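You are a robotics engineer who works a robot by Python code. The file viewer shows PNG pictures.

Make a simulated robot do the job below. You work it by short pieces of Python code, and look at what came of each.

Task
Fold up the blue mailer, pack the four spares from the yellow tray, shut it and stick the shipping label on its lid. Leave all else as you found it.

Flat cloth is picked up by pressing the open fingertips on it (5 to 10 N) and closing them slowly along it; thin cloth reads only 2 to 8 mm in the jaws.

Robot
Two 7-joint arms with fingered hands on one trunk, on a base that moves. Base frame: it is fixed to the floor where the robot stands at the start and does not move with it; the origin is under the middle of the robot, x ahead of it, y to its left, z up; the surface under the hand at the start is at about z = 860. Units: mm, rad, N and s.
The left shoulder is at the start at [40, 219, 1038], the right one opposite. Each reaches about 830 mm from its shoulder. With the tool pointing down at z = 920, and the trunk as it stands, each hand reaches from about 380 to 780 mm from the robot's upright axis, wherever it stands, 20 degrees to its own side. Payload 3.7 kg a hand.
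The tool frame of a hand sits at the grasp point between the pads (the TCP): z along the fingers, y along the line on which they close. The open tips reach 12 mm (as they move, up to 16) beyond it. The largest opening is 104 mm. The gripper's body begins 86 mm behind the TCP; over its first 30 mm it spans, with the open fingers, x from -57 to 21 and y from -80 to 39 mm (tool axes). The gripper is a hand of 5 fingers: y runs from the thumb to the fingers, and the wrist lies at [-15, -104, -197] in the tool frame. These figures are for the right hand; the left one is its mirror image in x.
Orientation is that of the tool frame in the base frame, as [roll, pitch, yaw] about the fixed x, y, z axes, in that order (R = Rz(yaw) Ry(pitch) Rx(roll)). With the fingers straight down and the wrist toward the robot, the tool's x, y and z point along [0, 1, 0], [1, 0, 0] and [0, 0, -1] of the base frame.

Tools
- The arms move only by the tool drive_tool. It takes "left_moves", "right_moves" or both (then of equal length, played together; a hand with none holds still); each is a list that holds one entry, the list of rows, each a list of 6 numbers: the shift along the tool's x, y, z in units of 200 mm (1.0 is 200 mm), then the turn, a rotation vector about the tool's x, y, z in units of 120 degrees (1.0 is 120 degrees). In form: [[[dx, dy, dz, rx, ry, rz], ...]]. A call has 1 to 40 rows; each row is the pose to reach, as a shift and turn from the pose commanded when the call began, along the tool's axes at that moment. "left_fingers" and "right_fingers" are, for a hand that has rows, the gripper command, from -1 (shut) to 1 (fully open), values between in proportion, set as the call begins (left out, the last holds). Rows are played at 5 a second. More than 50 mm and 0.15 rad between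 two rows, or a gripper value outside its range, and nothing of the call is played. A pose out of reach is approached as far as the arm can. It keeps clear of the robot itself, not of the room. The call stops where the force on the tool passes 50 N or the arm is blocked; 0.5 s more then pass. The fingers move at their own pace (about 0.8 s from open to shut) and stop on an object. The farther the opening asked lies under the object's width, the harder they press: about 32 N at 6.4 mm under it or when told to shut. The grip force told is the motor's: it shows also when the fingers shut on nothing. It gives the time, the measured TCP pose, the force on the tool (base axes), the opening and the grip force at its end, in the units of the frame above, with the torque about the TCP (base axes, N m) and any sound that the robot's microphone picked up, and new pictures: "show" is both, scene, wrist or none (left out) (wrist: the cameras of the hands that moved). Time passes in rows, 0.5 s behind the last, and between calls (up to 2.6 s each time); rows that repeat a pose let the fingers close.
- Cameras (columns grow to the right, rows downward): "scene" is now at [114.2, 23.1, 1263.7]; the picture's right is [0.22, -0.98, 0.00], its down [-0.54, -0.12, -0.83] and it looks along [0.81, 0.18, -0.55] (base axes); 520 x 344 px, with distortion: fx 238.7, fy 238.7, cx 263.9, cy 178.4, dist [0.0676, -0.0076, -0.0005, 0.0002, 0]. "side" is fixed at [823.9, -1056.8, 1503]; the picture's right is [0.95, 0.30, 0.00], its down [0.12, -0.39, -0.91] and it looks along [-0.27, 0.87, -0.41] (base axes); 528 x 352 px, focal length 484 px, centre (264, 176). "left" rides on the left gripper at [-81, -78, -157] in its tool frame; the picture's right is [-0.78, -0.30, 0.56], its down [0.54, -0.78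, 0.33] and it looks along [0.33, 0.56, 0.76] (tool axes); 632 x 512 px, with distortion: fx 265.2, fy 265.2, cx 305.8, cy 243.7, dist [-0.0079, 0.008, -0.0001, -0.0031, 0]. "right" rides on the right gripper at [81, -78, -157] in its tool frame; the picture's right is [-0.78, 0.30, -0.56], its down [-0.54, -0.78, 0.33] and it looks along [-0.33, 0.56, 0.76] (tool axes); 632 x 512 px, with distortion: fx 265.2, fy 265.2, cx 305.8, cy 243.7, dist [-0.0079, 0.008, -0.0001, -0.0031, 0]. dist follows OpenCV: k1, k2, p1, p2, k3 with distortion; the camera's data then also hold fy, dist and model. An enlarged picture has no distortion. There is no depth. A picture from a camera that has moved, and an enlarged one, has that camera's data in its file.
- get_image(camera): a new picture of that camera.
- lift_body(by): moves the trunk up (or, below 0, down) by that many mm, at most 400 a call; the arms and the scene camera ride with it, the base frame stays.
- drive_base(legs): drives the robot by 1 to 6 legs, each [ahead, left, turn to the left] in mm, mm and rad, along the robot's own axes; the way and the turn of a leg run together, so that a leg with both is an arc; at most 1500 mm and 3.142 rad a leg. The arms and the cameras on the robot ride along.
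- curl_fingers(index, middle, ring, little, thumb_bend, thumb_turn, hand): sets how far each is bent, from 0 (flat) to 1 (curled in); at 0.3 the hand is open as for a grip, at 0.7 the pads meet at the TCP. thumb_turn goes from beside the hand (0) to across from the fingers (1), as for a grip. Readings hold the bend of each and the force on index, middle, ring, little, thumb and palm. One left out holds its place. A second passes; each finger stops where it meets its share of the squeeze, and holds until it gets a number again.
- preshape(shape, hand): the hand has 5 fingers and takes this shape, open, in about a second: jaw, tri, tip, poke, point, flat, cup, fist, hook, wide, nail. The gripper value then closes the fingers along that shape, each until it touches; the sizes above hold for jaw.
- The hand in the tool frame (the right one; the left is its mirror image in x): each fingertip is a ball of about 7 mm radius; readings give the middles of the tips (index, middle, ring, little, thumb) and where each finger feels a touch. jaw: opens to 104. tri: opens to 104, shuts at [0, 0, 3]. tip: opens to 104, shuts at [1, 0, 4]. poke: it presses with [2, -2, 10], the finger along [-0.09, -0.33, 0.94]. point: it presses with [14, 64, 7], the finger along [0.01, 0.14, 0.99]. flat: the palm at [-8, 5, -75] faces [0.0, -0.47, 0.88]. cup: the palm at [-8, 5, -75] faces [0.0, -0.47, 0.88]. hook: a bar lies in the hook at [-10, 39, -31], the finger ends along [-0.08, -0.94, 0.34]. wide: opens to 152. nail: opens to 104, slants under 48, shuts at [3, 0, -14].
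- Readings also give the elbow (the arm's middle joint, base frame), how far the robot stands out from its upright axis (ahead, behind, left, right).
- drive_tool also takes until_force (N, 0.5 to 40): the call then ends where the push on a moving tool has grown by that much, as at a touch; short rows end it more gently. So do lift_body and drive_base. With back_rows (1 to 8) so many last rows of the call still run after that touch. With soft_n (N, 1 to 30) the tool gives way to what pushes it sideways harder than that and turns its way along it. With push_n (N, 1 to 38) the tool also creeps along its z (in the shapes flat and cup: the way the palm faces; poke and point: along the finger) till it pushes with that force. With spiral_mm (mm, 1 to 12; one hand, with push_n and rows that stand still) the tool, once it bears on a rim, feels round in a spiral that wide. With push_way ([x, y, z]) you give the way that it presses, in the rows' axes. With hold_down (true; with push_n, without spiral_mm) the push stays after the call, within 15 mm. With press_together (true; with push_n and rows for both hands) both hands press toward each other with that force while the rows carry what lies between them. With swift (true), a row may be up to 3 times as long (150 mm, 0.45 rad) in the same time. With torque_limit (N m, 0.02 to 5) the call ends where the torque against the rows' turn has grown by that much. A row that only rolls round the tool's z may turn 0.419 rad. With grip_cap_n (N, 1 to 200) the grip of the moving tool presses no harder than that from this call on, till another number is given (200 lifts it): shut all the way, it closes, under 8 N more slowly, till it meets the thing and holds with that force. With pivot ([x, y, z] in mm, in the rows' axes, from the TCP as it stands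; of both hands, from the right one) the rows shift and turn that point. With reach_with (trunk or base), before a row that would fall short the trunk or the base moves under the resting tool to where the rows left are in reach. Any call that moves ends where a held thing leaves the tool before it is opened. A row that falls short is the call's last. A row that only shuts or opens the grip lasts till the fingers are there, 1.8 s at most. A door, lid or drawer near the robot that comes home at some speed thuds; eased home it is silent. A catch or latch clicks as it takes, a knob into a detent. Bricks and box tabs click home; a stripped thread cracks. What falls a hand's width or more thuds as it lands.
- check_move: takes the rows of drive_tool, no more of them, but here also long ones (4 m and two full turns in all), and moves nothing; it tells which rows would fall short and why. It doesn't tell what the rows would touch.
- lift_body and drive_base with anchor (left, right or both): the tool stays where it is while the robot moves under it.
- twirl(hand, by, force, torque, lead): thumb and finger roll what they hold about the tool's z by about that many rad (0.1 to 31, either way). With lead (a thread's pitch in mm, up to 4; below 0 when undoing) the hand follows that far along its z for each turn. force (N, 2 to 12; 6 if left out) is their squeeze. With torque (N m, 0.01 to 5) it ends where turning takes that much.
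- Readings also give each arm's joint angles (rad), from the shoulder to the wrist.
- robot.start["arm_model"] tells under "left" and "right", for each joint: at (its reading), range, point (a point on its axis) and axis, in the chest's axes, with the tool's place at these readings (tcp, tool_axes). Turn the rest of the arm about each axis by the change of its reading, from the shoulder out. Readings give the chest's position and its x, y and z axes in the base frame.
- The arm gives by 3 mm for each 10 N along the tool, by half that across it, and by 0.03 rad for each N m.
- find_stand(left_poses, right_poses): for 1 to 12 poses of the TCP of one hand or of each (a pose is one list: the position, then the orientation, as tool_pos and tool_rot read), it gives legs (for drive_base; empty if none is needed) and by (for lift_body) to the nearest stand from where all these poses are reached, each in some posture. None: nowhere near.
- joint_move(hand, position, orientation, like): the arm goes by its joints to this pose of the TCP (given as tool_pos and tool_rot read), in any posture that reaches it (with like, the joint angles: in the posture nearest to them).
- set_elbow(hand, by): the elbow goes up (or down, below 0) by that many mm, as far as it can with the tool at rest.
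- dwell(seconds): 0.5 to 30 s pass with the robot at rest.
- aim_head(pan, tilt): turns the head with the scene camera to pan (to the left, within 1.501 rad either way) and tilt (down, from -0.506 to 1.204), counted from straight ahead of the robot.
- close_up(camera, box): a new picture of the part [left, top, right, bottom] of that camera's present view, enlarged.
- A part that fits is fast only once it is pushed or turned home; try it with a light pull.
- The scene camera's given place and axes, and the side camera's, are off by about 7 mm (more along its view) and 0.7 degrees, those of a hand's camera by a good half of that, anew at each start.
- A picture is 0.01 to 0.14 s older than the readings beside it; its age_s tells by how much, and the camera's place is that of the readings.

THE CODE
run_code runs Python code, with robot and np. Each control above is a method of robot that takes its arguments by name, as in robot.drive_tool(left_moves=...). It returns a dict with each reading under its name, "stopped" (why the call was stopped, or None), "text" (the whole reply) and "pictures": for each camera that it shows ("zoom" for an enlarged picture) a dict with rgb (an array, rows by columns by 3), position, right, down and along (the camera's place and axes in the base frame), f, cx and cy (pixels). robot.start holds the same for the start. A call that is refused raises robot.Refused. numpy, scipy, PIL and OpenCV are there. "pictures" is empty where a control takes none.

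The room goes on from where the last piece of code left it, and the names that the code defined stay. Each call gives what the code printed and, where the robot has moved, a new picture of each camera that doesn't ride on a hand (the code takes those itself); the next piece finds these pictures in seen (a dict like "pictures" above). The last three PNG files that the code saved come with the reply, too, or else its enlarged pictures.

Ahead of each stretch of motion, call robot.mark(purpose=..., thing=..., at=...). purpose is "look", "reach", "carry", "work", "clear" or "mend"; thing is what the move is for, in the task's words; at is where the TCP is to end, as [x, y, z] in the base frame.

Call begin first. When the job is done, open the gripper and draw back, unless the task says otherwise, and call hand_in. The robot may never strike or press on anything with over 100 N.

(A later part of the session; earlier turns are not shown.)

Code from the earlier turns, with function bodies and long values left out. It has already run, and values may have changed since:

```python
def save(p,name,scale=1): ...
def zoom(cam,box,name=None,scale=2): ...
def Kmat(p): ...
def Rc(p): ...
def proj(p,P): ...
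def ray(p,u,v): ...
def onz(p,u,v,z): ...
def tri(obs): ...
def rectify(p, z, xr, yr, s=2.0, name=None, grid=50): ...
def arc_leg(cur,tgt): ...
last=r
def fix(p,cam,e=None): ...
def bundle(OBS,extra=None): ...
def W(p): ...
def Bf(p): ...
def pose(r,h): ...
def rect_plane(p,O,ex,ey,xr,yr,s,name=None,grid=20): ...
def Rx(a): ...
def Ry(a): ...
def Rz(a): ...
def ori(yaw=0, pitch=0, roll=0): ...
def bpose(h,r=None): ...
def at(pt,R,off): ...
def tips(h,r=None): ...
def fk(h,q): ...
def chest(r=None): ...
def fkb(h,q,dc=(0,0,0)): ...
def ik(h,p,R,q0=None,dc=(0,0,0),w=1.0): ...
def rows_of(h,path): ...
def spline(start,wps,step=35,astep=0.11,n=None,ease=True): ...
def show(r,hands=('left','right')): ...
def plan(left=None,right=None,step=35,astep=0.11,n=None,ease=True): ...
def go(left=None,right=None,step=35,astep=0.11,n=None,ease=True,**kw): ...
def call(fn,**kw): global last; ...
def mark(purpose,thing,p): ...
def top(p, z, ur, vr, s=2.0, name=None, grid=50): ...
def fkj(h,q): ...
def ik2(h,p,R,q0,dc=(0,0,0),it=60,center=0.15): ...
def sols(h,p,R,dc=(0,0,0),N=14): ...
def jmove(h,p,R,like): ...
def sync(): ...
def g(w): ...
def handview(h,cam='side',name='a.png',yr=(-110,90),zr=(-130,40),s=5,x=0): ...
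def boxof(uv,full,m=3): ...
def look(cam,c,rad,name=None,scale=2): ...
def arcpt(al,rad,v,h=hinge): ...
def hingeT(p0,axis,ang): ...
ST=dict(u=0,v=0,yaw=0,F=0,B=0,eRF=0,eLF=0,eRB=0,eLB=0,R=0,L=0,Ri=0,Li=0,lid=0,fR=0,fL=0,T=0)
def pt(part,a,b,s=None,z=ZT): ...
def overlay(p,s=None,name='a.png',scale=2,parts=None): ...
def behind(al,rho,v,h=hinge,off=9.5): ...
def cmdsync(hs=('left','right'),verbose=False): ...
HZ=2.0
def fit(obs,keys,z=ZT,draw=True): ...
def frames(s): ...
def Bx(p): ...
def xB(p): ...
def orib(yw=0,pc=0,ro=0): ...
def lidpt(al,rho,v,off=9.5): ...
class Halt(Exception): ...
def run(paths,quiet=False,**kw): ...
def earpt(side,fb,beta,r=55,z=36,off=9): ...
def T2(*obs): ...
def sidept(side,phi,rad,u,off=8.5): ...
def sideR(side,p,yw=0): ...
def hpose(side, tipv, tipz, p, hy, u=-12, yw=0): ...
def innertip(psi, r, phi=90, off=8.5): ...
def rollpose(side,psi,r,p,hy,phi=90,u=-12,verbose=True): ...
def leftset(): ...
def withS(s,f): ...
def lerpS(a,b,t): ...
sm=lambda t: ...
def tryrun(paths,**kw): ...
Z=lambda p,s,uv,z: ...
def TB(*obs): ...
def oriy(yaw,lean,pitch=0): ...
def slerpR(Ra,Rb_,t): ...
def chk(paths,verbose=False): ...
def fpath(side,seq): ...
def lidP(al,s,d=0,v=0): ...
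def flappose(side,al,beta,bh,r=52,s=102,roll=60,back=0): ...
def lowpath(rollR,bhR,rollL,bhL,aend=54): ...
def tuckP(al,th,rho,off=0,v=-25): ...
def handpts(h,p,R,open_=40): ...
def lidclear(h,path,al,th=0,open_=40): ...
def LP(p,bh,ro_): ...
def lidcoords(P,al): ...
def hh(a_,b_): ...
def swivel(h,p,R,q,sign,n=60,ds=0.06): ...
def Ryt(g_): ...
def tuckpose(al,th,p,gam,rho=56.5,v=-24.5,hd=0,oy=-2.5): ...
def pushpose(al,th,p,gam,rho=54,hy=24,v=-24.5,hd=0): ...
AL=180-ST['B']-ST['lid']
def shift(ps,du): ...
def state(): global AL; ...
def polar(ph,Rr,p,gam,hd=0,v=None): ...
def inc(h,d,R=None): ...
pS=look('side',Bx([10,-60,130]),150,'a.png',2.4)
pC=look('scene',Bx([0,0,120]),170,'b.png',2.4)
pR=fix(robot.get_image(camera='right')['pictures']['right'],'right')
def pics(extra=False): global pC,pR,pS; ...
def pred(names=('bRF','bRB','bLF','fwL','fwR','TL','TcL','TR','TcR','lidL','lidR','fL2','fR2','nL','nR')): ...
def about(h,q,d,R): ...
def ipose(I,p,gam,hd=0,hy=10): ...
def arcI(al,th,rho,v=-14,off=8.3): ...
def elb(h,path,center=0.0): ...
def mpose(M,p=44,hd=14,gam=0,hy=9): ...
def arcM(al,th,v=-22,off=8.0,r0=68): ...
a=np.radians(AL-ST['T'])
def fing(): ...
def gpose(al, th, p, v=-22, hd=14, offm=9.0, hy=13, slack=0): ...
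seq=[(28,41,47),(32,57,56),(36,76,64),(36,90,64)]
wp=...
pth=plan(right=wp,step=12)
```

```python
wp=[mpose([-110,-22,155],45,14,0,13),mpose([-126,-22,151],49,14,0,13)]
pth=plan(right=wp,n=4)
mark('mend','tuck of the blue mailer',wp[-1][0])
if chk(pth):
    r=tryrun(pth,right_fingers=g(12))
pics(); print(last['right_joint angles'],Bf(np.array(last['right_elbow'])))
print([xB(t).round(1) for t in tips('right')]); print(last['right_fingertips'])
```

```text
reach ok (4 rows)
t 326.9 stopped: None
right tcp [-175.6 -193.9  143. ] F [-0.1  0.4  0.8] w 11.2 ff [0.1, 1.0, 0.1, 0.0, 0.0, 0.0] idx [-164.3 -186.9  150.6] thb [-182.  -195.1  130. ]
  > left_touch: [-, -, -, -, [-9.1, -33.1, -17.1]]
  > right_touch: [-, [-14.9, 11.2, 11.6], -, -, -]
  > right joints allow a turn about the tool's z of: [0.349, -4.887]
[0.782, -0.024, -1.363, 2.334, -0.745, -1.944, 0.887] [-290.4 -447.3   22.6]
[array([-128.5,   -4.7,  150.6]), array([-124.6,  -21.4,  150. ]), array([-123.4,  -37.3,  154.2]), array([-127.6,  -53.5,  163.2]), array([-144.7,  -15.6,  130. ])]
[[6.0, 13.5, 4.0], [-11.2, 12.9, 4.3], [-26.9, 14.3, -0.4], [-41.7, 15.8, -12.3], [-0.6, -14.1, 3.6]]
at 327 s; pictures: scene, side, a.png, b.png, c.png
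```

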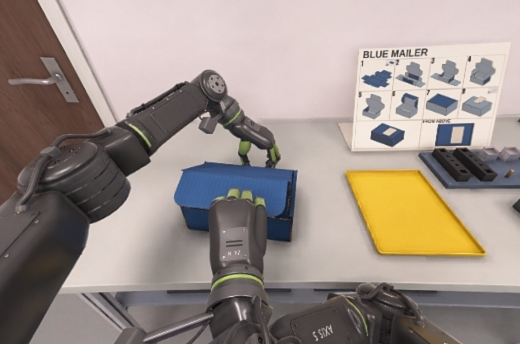

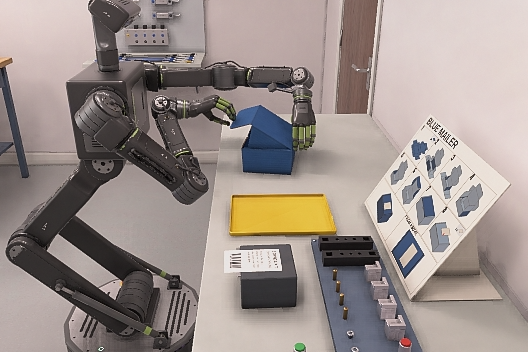

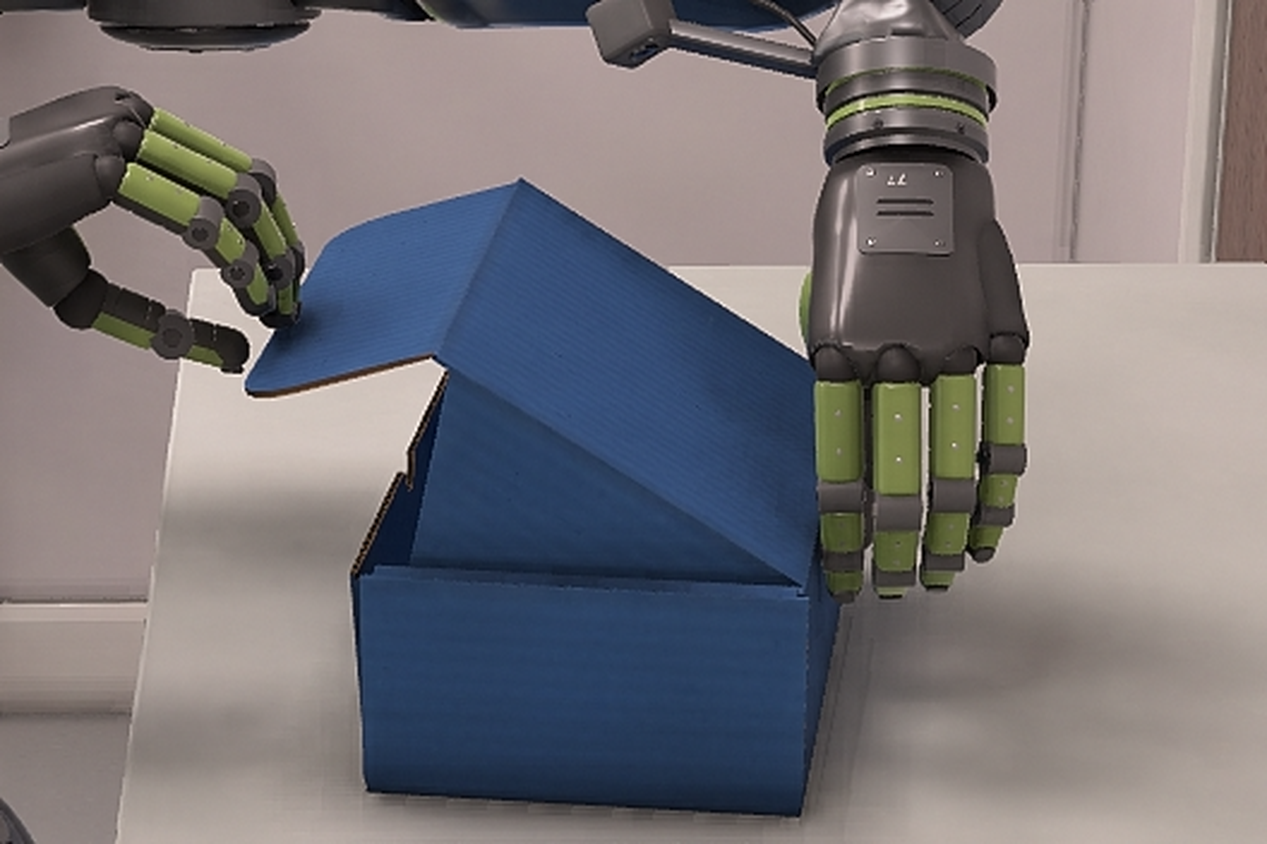

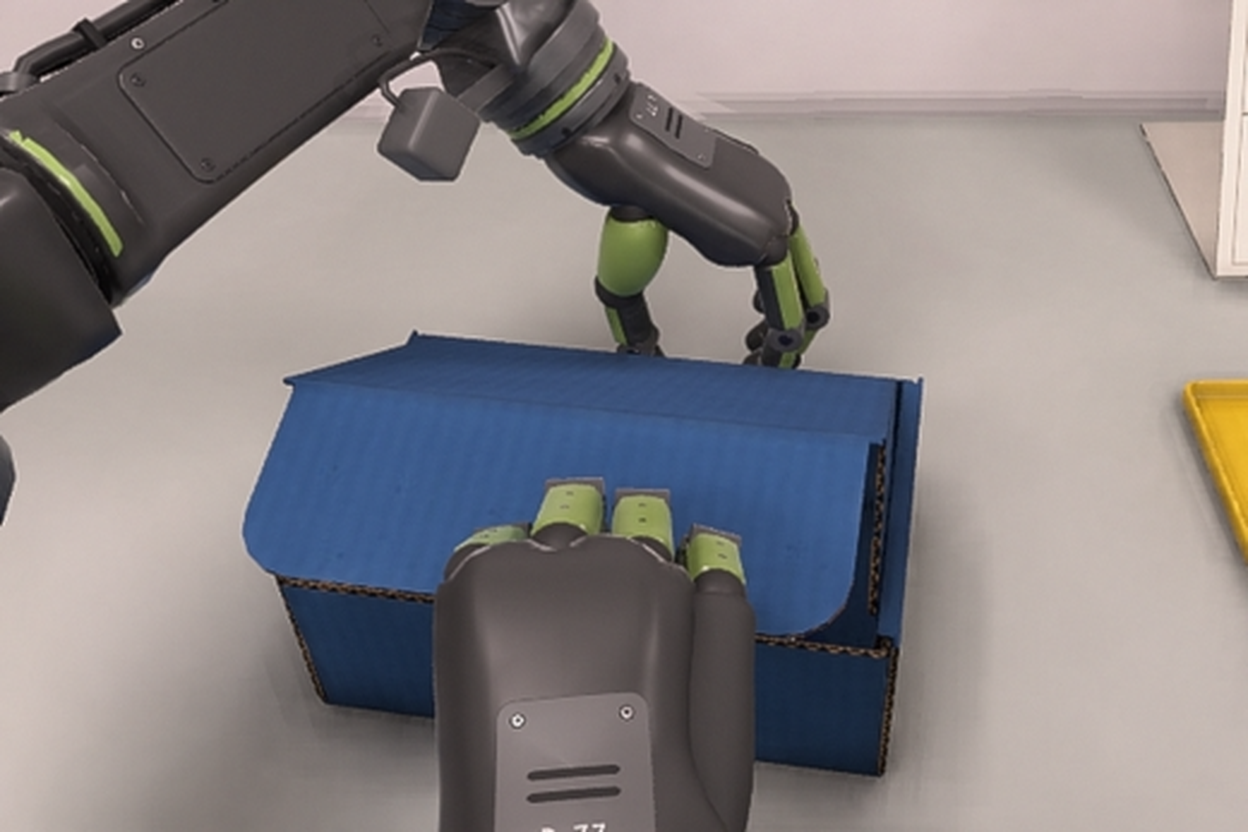

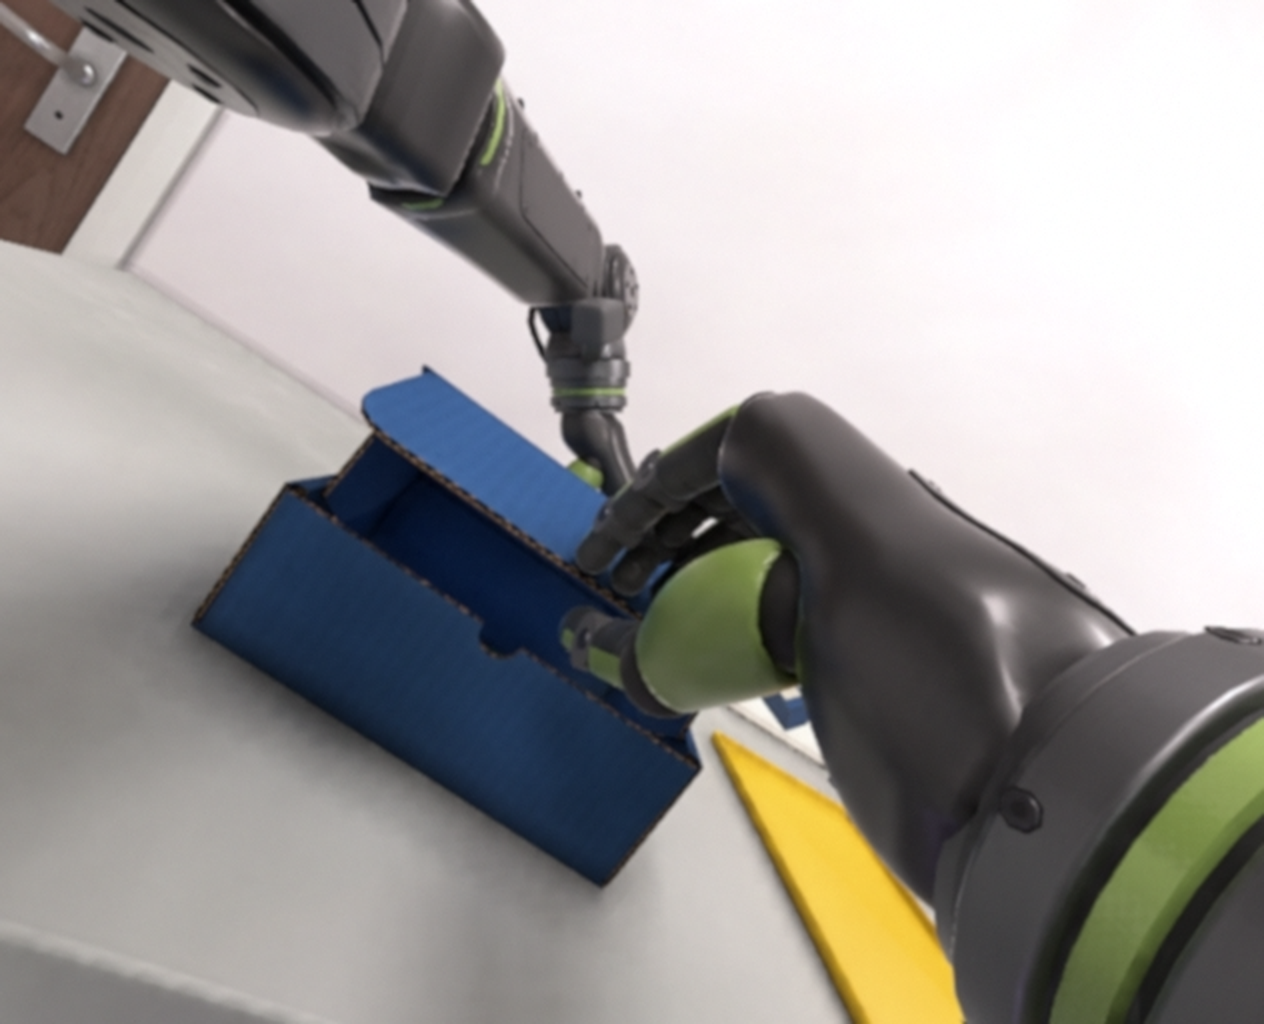

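```python
fit([(pS,2.4,{'bRF':(366,790),'bRB':(802,815),'lidL':(521,180),'fwR':(352,576),'lidR':(435,357),'TR':(245,388),'TcR':(256,395)}),
     (pC,2.4,{'bLF':(325,700),'lidL':(286,381),'bRF':(881,774),'fwR':(895,653),'lidR':(885,443),'bwL':(413,334),'TL':(275,573),'TR':(788,636)}),
     (pR,2,{'TL':(372,424),'lidL':(425,368),'fwL':(285,486),'fwR':(700,768),'bLF':(192,624),'bRF':(603,885)})],['u','v','yaw','lid','T'],z=HZ)
state(); fing(); pred()
```

```text
{'u': -38.0, 'v': -202.5, 'yaw': -9.2, 'lid': 55.2, 'T': 48.9} rms mm 1.7 max 4.7
al 31.7 th 48.9 hinge [74.2  0.  81.4] pinch [-135.3  -10.3  140.3] crease [-53.4   0.  160.2] rho 84.2 F [-0.1  0.4  0.8] M tcp [-0.04, -0.02, -0.04] M crease 0.047 M hinge 0.139 cmd [-138.5  -14.3  143.8] meas [-137.2  -13.6  143. ]
tip [-126.     0.   137.7]
i [-127.2   -4.8  150.6] rho 73.3 off 12.6
m [-123.2  -21.6  150. ] rho 69.7 off 10.9
r [-122.   -37.4  154.2] rho 67.3 off 14.6
l [-126.3  -53.7  163.2] rho 68.7 off 24.4
t [-143.3  -15.8  130. ] rho 94.8 off -2.3
bRF [ -79. -116.    2.] S [365. 784.] C [876. 777.] R [601. 885.]
bRB [  78. -116.    2.] S [805. 810.] C [902. 505.] R [599. 716.]
bLF [-78. 116.   2.] S [461. 551.] C [329. 706.] R [193. 624.]
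fwL [-80. 116.  81.] S [456. 365.] C [285. 583.] R [288. 487.]
fwR [ -80. -115.   81.] S [358. 577.] C [888. 654.] R [697. 766.]
TL [-126.   82.  138.] S [325. 247.] C [283. 581.] R [384. 429.]
TcL [-121.   95.  139.] S [344. 233.] C [250. 561.] R [361. 403.]
TR [-126.  -82.  138.] S [243. 385.] C [781. 640.] R [741. 683.]
TcR [-121.  -95.  139.] S [251. 394.] C [826. 628.] R [766. 692.]
lidL [-53. 107. 160.] S [520. 180.] C [286. 381.] R [426. 360.]
lidR [ -53. -107.  160.] S [436. 357.] C [884. 440.] R [767. 610.]
fL2 [-65. 108.  81.] S [492. 373.] C [319. 556.] R [320. 493.]
fR2 [ -65. -108.   81.] S [405. 573.] C [871. 620.] R [680. 740.]
nL [-80.  11.  81.] S [415. 454.] C [548. 614.] R [483. 619.]
nR [-80. -11.  81.] S [405. 474.] C [607. 621.] R [522. 647.]
at 327 s; pictures: none, as the robot has not moved
```

```python
def gpose(al,th,p,v=-22,hd=14,offm=10.0,hy=13,slack=0):
    R=orib(hd,p); a=np.radians(al-th); dv=np.array([-np.cos(a),0,np.sin(a)]); nv=np.array([np.sin(a),0,np.cos(a)])
    rel=Rz(-ST['yaw'])@R@np.array([10.5,-(2*hy+1),-0.7]); offt=offm+rel@nv
    dr=np.sqrt(max(0,68-max(0,abs(offt)-1.5)**2)); rho=76+dr-rel@dv+slack
    return mpose(tuckP(al,th,rho,offm,v),p,hd,0,hy),round(rho,1),round(offt,1)
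seq=[(32,50,53),(34.5,62,61),(37,76,68),(37.5,86,70)]
for s in seq: print(s,gpose(*s)[1:],xB(gpose(*s)[0][0]).round(0))
wp=[gpose(*s)[0] for s in seq]
pth=plan(right=wp,n=9)
print([o[1] for o in elb('right',pth['right'])])
mark('work','tuck of the blue mailer',wp[-1][0])
if chk(pth):
    r=tryrun(pth)
pics(); print(last['right_joint angles'],Bf(np.array(last['right_elbow'])))
print([xB(t).round(1) for t in tips('right')]); print(last['right_fingertips'])
```

```text
(32, 50, 53) (np.float64(59.3), np.float64(-4.3)) [-124.  -14.  144.]
(34.5, 62, 61) (np.float64(59.2), np.float64(-3.3)) [-117.  -14.  139.]
(37, 76, 68) (np.float64(58.6), np.float64(-1.1)) [-107.  -13.  132.]
(37.5, 86, 70) (np.float64(57.3), np.float64(2.4)) [-99. -13. 126.]
[72, 71, 71, 71, 72, 72, 73, 73, 74]
reach ok (9 rows)
t 329.2 stopped: None
right tcp [-138.8 -199.7  123.7] F [-5.3  2.2  2.2] w 13.2 ff [0.0, 5.9, 0.0, 0.0, 1.9, 0.0] idx [-131.1 -193.   135.1] thb [-141.1 -199.7  108.6]
  > left_touch: [[-14.2, 31.1, -14.3], -, -, -, [-7.7, -32.7, -17.0]]
  > right_touch: [-, [-15.6, 11.0, 12.1], -, -, [-2.0, -8.4, 4.4]]
  > right joints allow a turn about the tool's z of: [0.873, -3.84]
[0.737, 0.187, -1.522, 2.162, -1.114, -1.613, 1.21] [-302.1 -512.2    9.6]
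[array([-93.4,  -5.5, 135.1]), array([-88.6, -22.9, 135.4]), array([-89.2, -38.3, 137.4]), array([-95.9, -55.3, 142.9]), array([-102.3,  -13.7,  108.6])]
[[6.0, 13.5, 4.0], [-12.1, 13.9, 4.3], [-26.9, 14.3, -0.4], [-41.7, 15.8, -12.3], [0.3, -15.0, 2.9]]
at 329 s; pictures: scene, side, a.png, b.png, c.png
```

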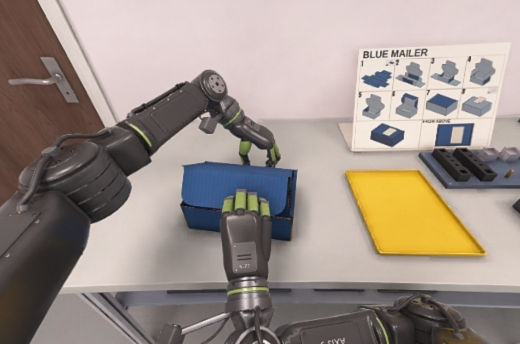

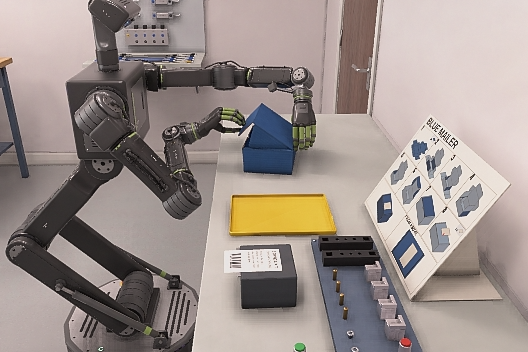

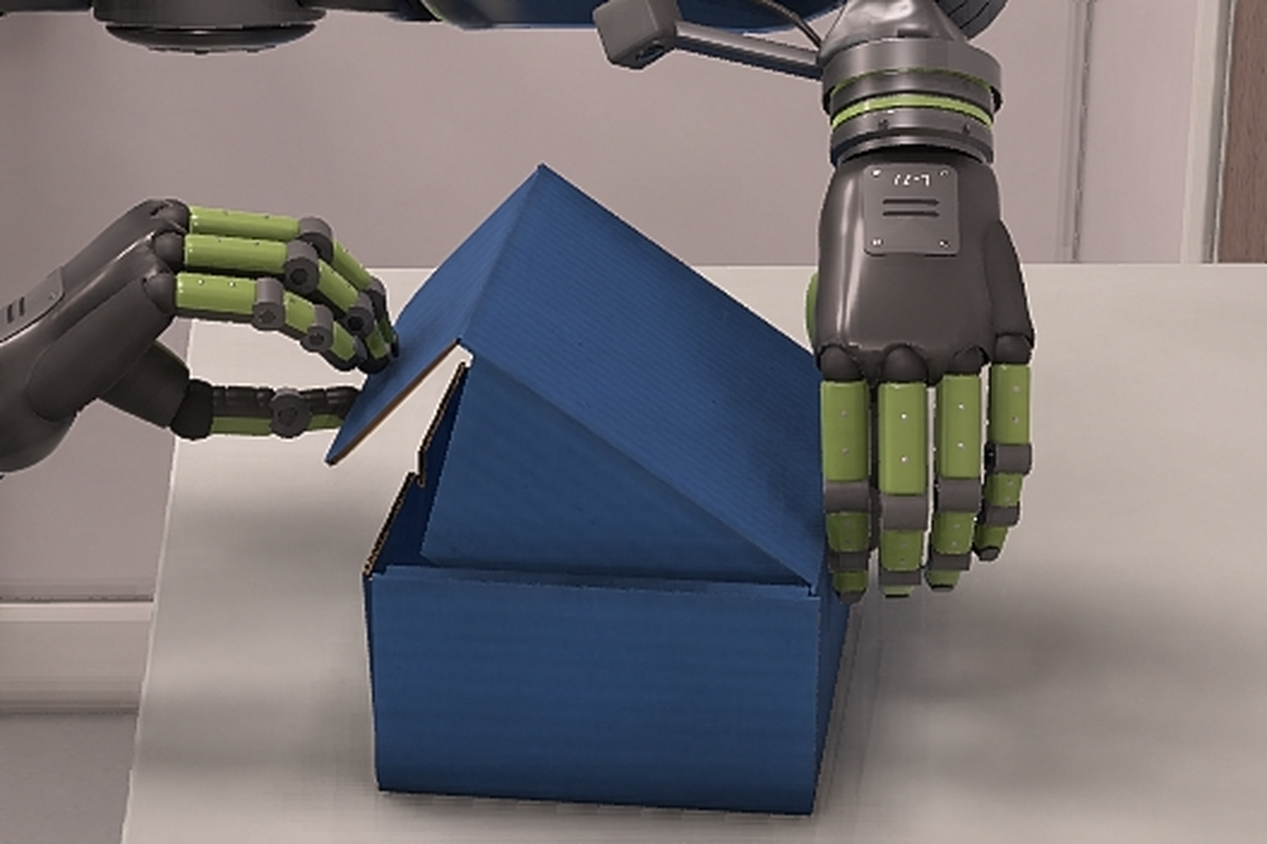

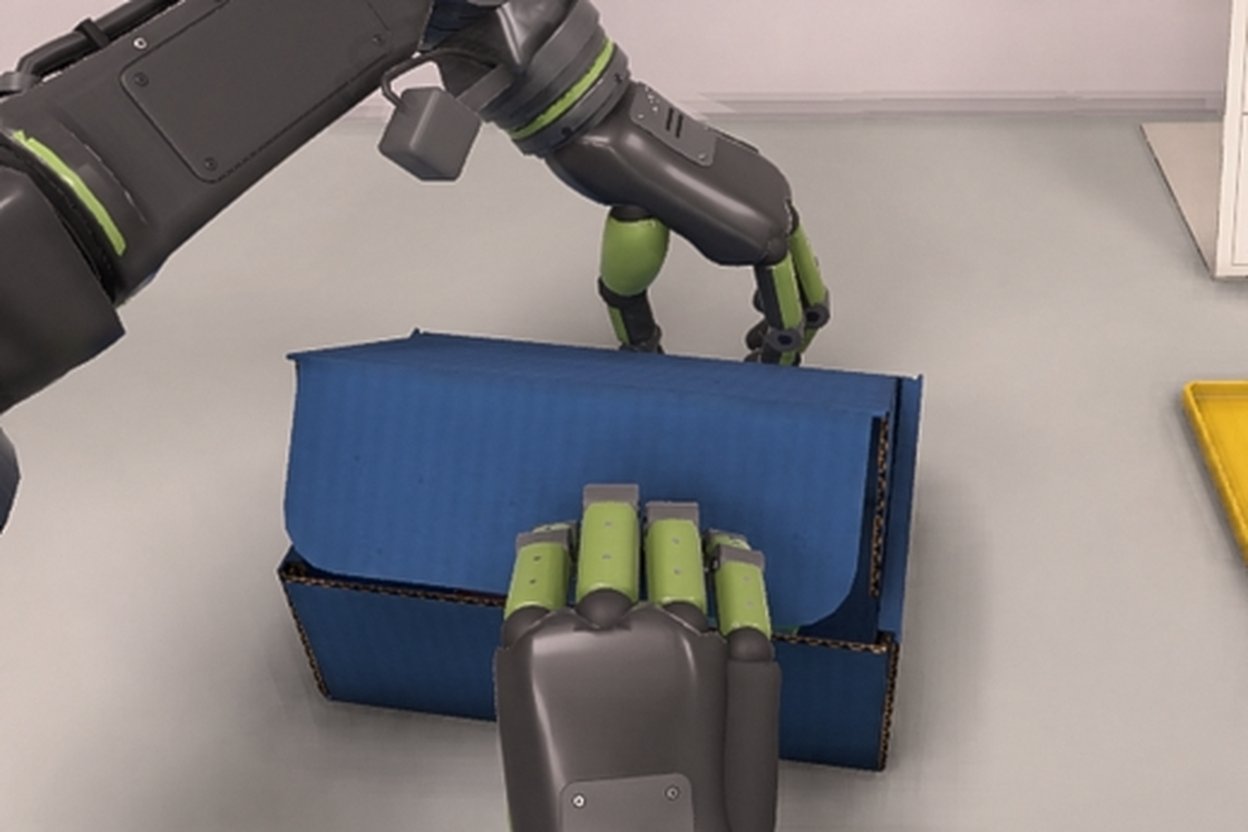

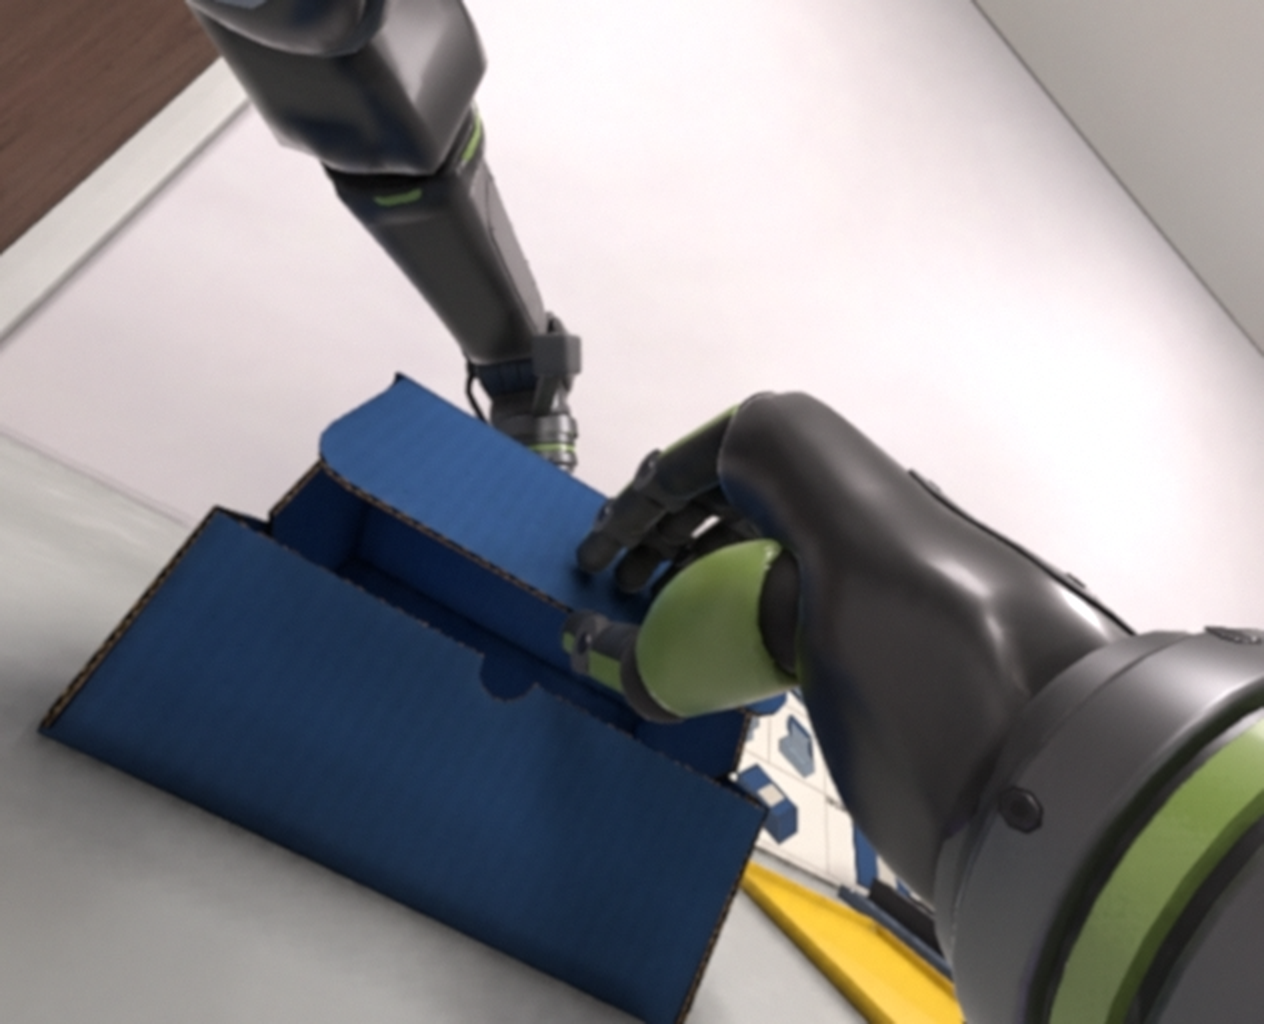

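```python
fit([(pS,2.4,{'bRF':(378,788),'bRB':(812,813),'lidL':(542,165),'fwR':(365,575),'lidR':(458,341),'TR':(326,460),'TcR':(334,461),'fR2':(422,555)}),
     (pC,2.4,{'bLF':(328,695),'lidL':(289,356),'bRF':(882,769),'fwR':(896,648),'lidR':(888,416),'bwL':(416,332),'TL':(316,568),'TR':(795,626)}),
     (pR,2,{'TL':(330,470),'lidL':(398,375),'fwL':(215,508),'fwR':(768,812),'bLF':(39,731),'nL':(485,654),'nR':(538,683)})],['u','v','yaw','lid','T'],z=HZ)
state(); fing()
```

```text
{'u': -36.0, 'v': -202.2, 'yaw': -9.0, 'lid': 52.3, 'T': 81.3} rms mm 1.9 max 6.1
al 34.6 th 81.3 hinge [74.2 -0.  81.4] pinch [-99.8  -9.9 121.8] crease [-49.3  -0.  166.6] rho 67.5 F [-5.5  1.3  2.2] M tcp [-0.08, -0.11, -0.05] M crease 0.247 M hinge 0.046 cmd [-101.1  -13.6  125.7] meas [-102.   -13.7  123.7]
tip [-101.4   -0.   111.2]
i [-95.4  -5.8 135.1] rho 54.6 off 12.0
m [-90.6 -23.2 135.4] rho 51.0 off 8.7
r [-91.2 -38.6 137.4] rho 50.0 off 10.6
l [-98.  -55.6 142.9] rho 50.7 off 19.3
t [-104.2  -14.   108.6] rho 79.9 off 0.2
at 329 s; pictures: none, as the robot has not moved
```

```python
qm=[-12,13.9,4.3]
wp=[about('right',qm,[8.4,0,-5.8],orib(14,70)),about('right',qm,[17.3,0,-11.2],orib(14,66))]
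pth=plan(right=wp,n=5)
print([o[1] for o in elb('right',pth['right'])])
mark('work','tuck of the blue mailer',wp[-1][0])
if chk(pth):
    r=tryrun(pth)
pics(); print(last['right_joint angles'],Bf(np.array(last['right_elbow'])))
print([xB(t).round(1) for t in tips('right')]); print(last['right_fingertips'])
```

```text
[84, 83, 83, 83, 82]
reach ok (5 rows)
t 330.7 stopped: None
right tcp [-121.6 -202.2  113. ] F [-3.2  1.4  2. ] w 13.4 ff [0.1, 0.0, 3.9, 0.1, 0.0, 0.1] idx [-113.  -195.4  123.7] thb [-125.7 -202.3   99.1]
  > left_touch: [[-14.3, 31.1, -14.6], -, -, -, [-8.5, -33.2, -17.4]]
  > right_touch: [-, -, [-31.1, 11.8, 8.1], -, -]
  > right joints allow a turn about the tool's z of: [0.873, -3.84]
[0.737, 0.197, -1.466, 2.154, -1.014, -1.59, 1.21] [-305.6 -514.9    9. ]
[array([-77.2,  -5.3, 123.7]), array([-73.1, -21.5, 121.2]), array([-73. , -39. , 124.4]), array([-79.1, -55. , 132.5]), array([-88.6, -14.1,  99.1])]
[[6.0, 13.5, 4.0], [-10.7, 11.1, 5.0], [-27.7, 12.3, -0.1], [-41.7, 15.8, -12.3], [0.3, -14.4, 1.8]]
at 331 s; pictures: scene, side, a.png, b.png, c.png
```

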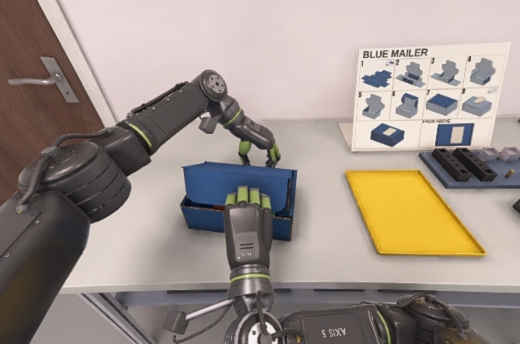

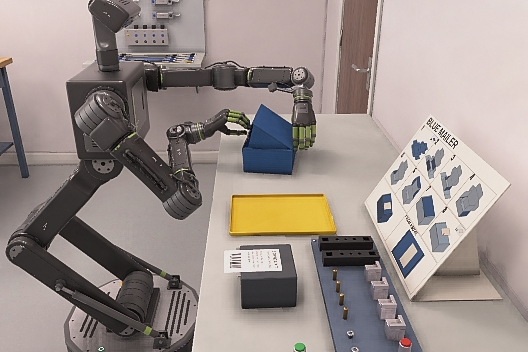

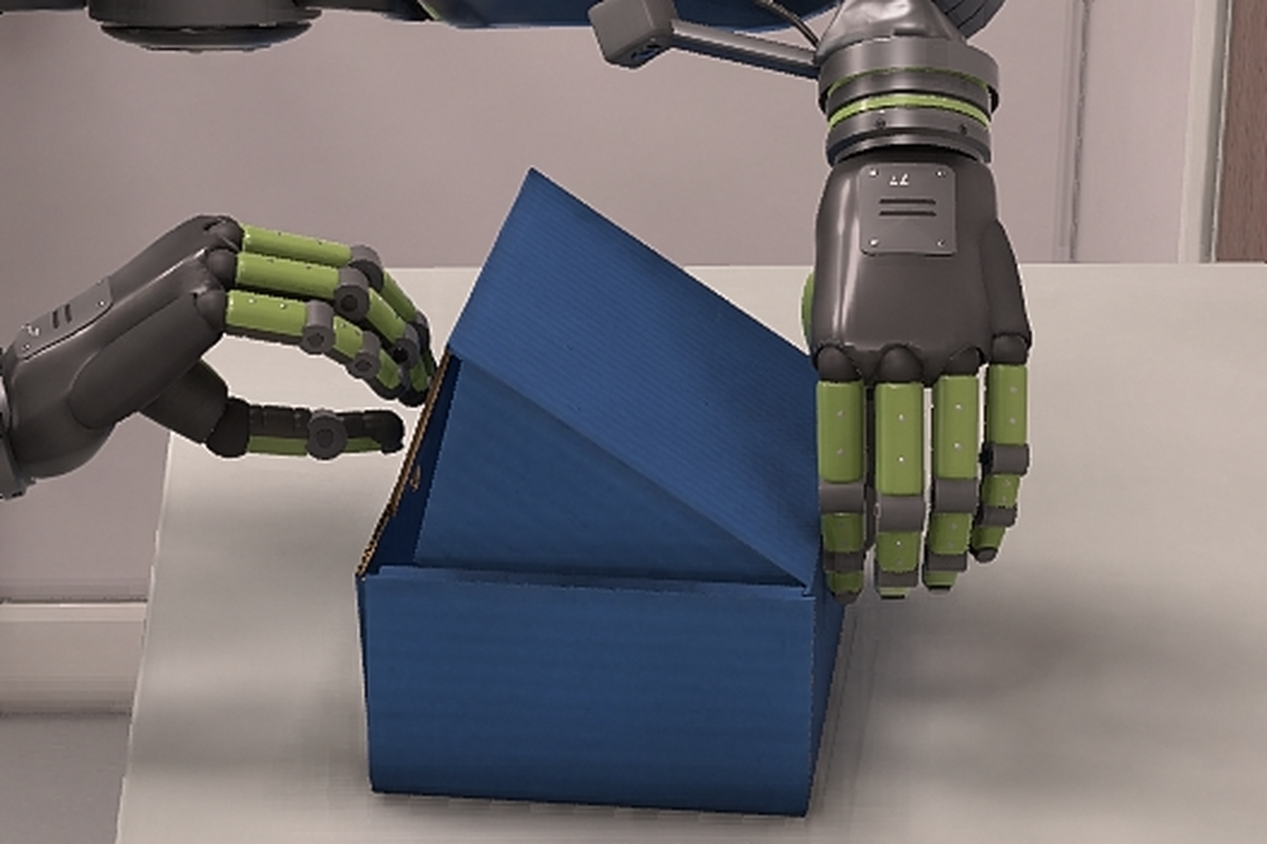

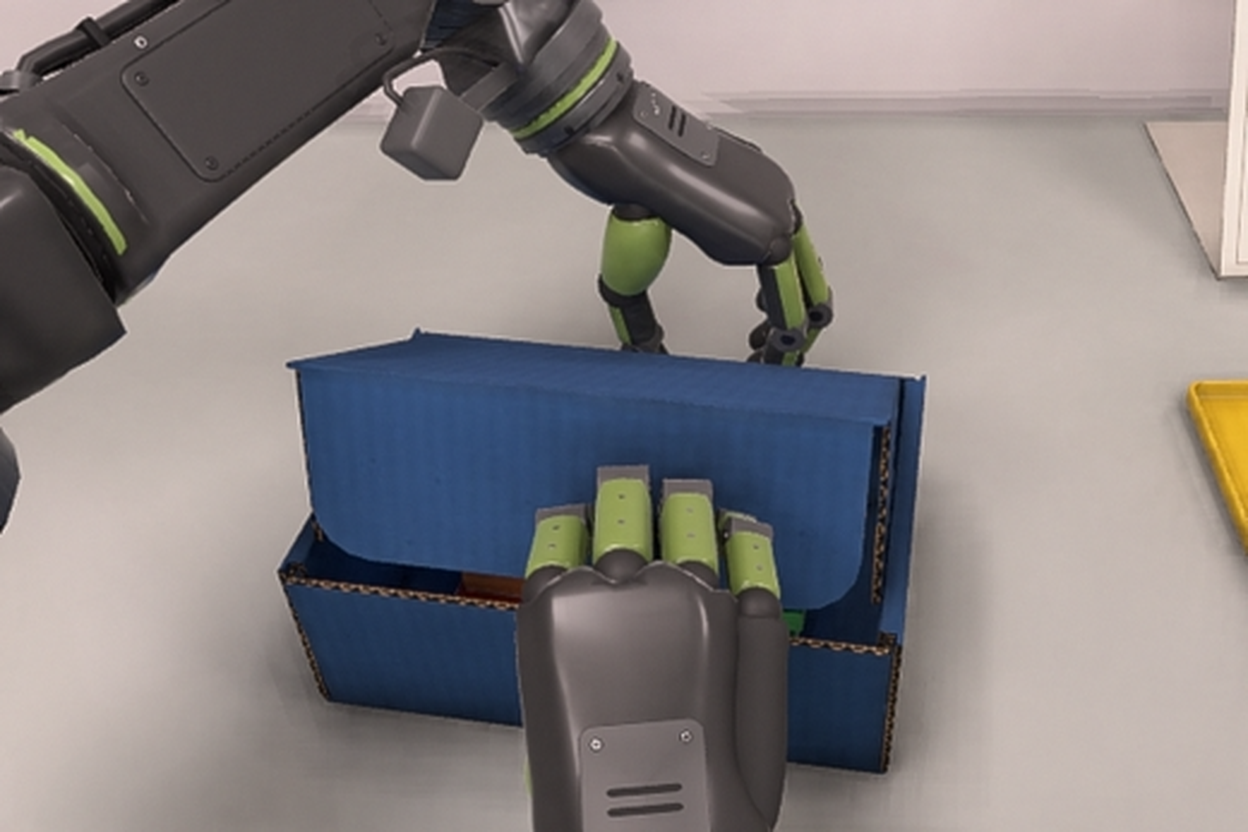

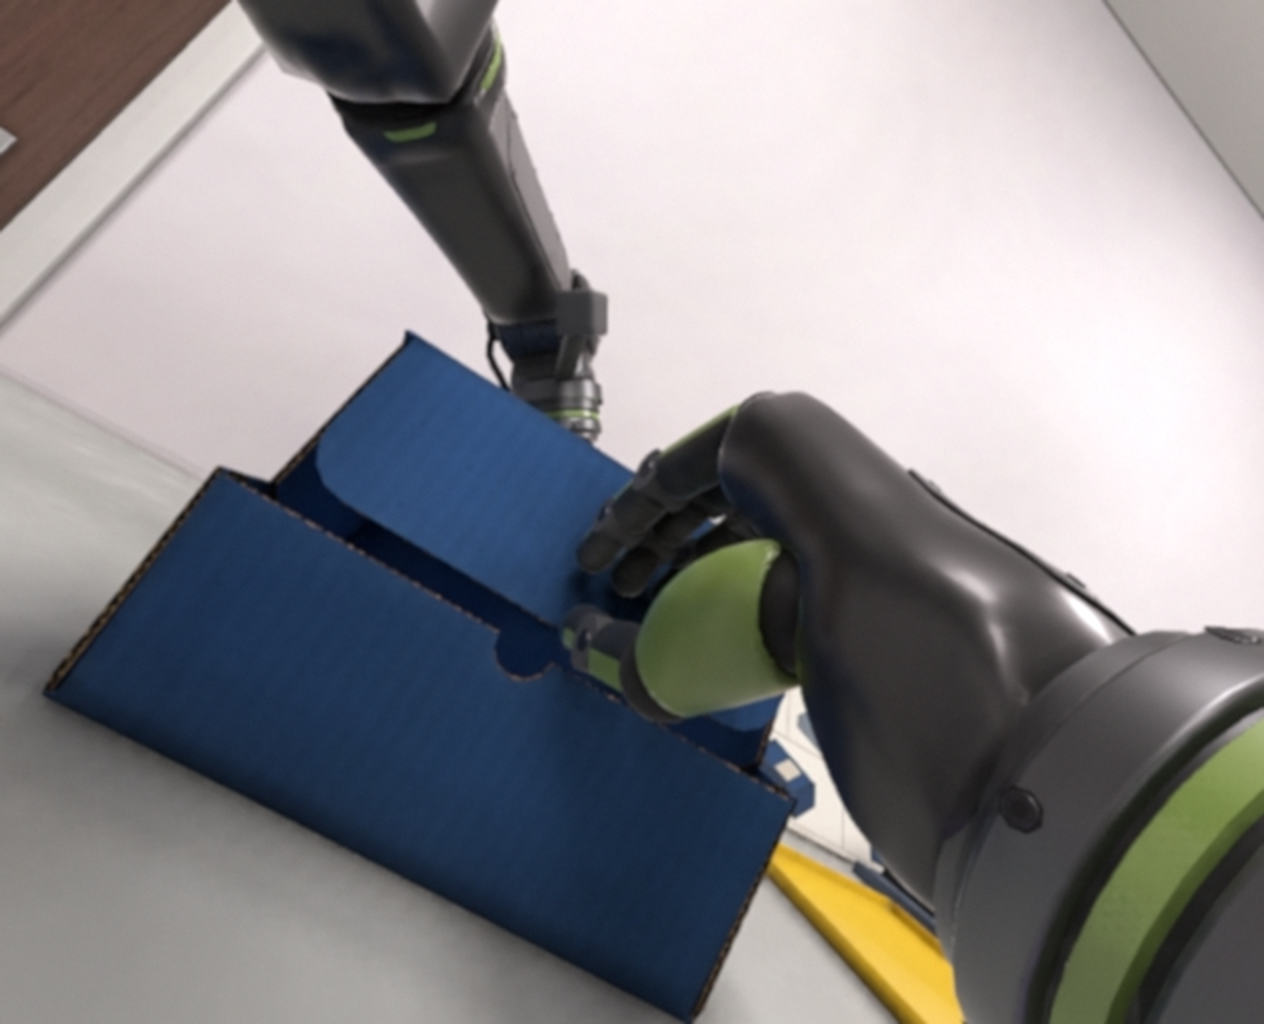

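```python
fit([(pS,2.4,{'bRF':(372,790),'bRB':(807,815),'lidL':(532,169),'fwR':(359,576),'lidR':(448,345)}),
     (pC,2.4,{'bLF':(329,696),'lidL':(289,364),'bRF':(884,771),'fwR':(898,650),'lidR':(891,425),'bwL':(417,332),'TL':(352,555),'TR':(803,610),'fwL':(285,580)}),
     (pR,2,{'TL':(343,505),'lidL':(408,333),'fwL':(217,469),'fwR':(795,803),'bLF':(45,692),'nL':(499,631),'nR':(553,662)})],['u','v','yaw','lid','T'],z=HZ)
state(); fing()
# tip edge from two cameras: ray planes through the edge
def edgepos(obs):
    A=[];b=[]
    for p,s,uvs in obs:
        for uv in uvs:
            P1=xB(Bf(onz(p,(uv[0]+.5)/s-.5,(uv[1]+.5)/s-.5,859+60))); C=xB(Bf(p['position'])); d=(P1-C)[[0,2]]; d/=np.linalg.norm(d); n=np.array([-d[1],d[0]])
            A.append(n); b.append(n@C[[0,2]])
    return np.linalg.lstsq(np.array(A),np.array(b),rcond=None)[0].round(1)
print('tip',edgepos([(pC,2.4,[(400,563),(500,574)]),(pR,2,[(420,549),(520,605)])]),'wall top',edgepos([(pC,2.4,[(400,593),(500,605)]),(pR,2,[(350,543),(450,601)])]))
```

```text
{'u': -36.3, 'v': -202.8, 'yaw': -9.3, 'lid': 53.3, 'T': 106.6} rms mm 1.78 max 8.1
al 33.6 th 106.6 hinge [74.2  0.  81.4] pinch [-82.6  -9.5 111.4] crease [-50.7  -0.  164.4] rho 61.8 F [-3.4  0.8  2. ] M tcp [-0.05, -0.07, -0.05] M crease 0.171 M hinge 0.138 cmd [-84.3 -13.6 115.1] meas [-84.2 -13.2 113. ]
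tip [-73.   -0.   91.7]
i [-76.9  -5.1 123.7] rho 46.5 off 13.2
m [-72.8 -21.3 121.2] rho 47.8 off 8.5
r [-72.6 -38.8 124.4] rho 44.7 off 9.2
l [-78.6 -54.7 132.5] rho 38.6 off 17.3
t [-88.3 -13.9  99.1] rho 73.4 off 16.9
tip [-74.4  92. ] wall top [-81.   82.3]
at 331 s; pictures: none, as the robot has not moved
```

```python
qr=[-27.7,12.3,-0.1]
wp=[about('right',qr,[-1.0,0,-11],orib(14,61)),about('right',qr,[-4.5,0,-22],orib(14,56))]
pth=plan(right=wp,n=5)
print([o[1] for o in elb('right',pth['right'])],[xB(p+R@np.array([0,-14,2])).round(0).tolist() for p,R in pth['right']])
mark('work','tuck of the blue mailer',wp[-1][0])
if chk(pth):
    r=tryrun(pth,until_force=7)
pics(); print(last['right_joint angles'],Bf(np.array(last['right_elbow'])))
print([xB(t).round(1) for t in tips('right')]); print(last['right_fingertips'])
```

```text
[84, 85, 86, 87, 88] [[-89.0, -15.0, 98.0], [-90.0, -15.0, 94.0], [-92.0, -15.0, 89.0], [-94.0, -15.0, 85.0], [-96.0, -15.0, 81.0]]
reach ok (5 rows)
t 332.3 stopped: None
right tcp [-127.9 -202.3   93.2] F [-2.4  0.2  2.4] w 14.1 ff [0.0, 0.0, 2.8, 0.1, 0.0, 0.1] idx [-117.5 -195.4  102.2] thb [-134.4 -202.6   80.2]
  > left_touch: [[-14.3, 30.8, -13.9], -, -, -, [-8.0, -32.5, -17.2]]
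  > right_touch: [-, -, [-31.3, 12.2, 7.7], -, -]
  > right joints allow a turn about the tool's z of: [0.873, -4.189]
[0.709, 0.169, -1.414, 2.19, -0.855, -1.651, 1.133] [-310.7 -503.7    6.5]
[array([-81.4,  -5.8, 102.2]), array([-77.5, -21.7, 101.5]), array([-75.8, -38.2, 103.9]), array([-81.7, -55. , 113.3]), array([-96.9, -15.6,  80.2])]
[[6.0, 13.5, 4.0], [-10.4, 12.9, 4.3], [-26.8, 13.5, 1.1], [-41.7, 15.8, -12.3], [0.3, -14.4, 1.8]]
at 332 s; pictures: scene, side, a.png, b.png, c.png
```

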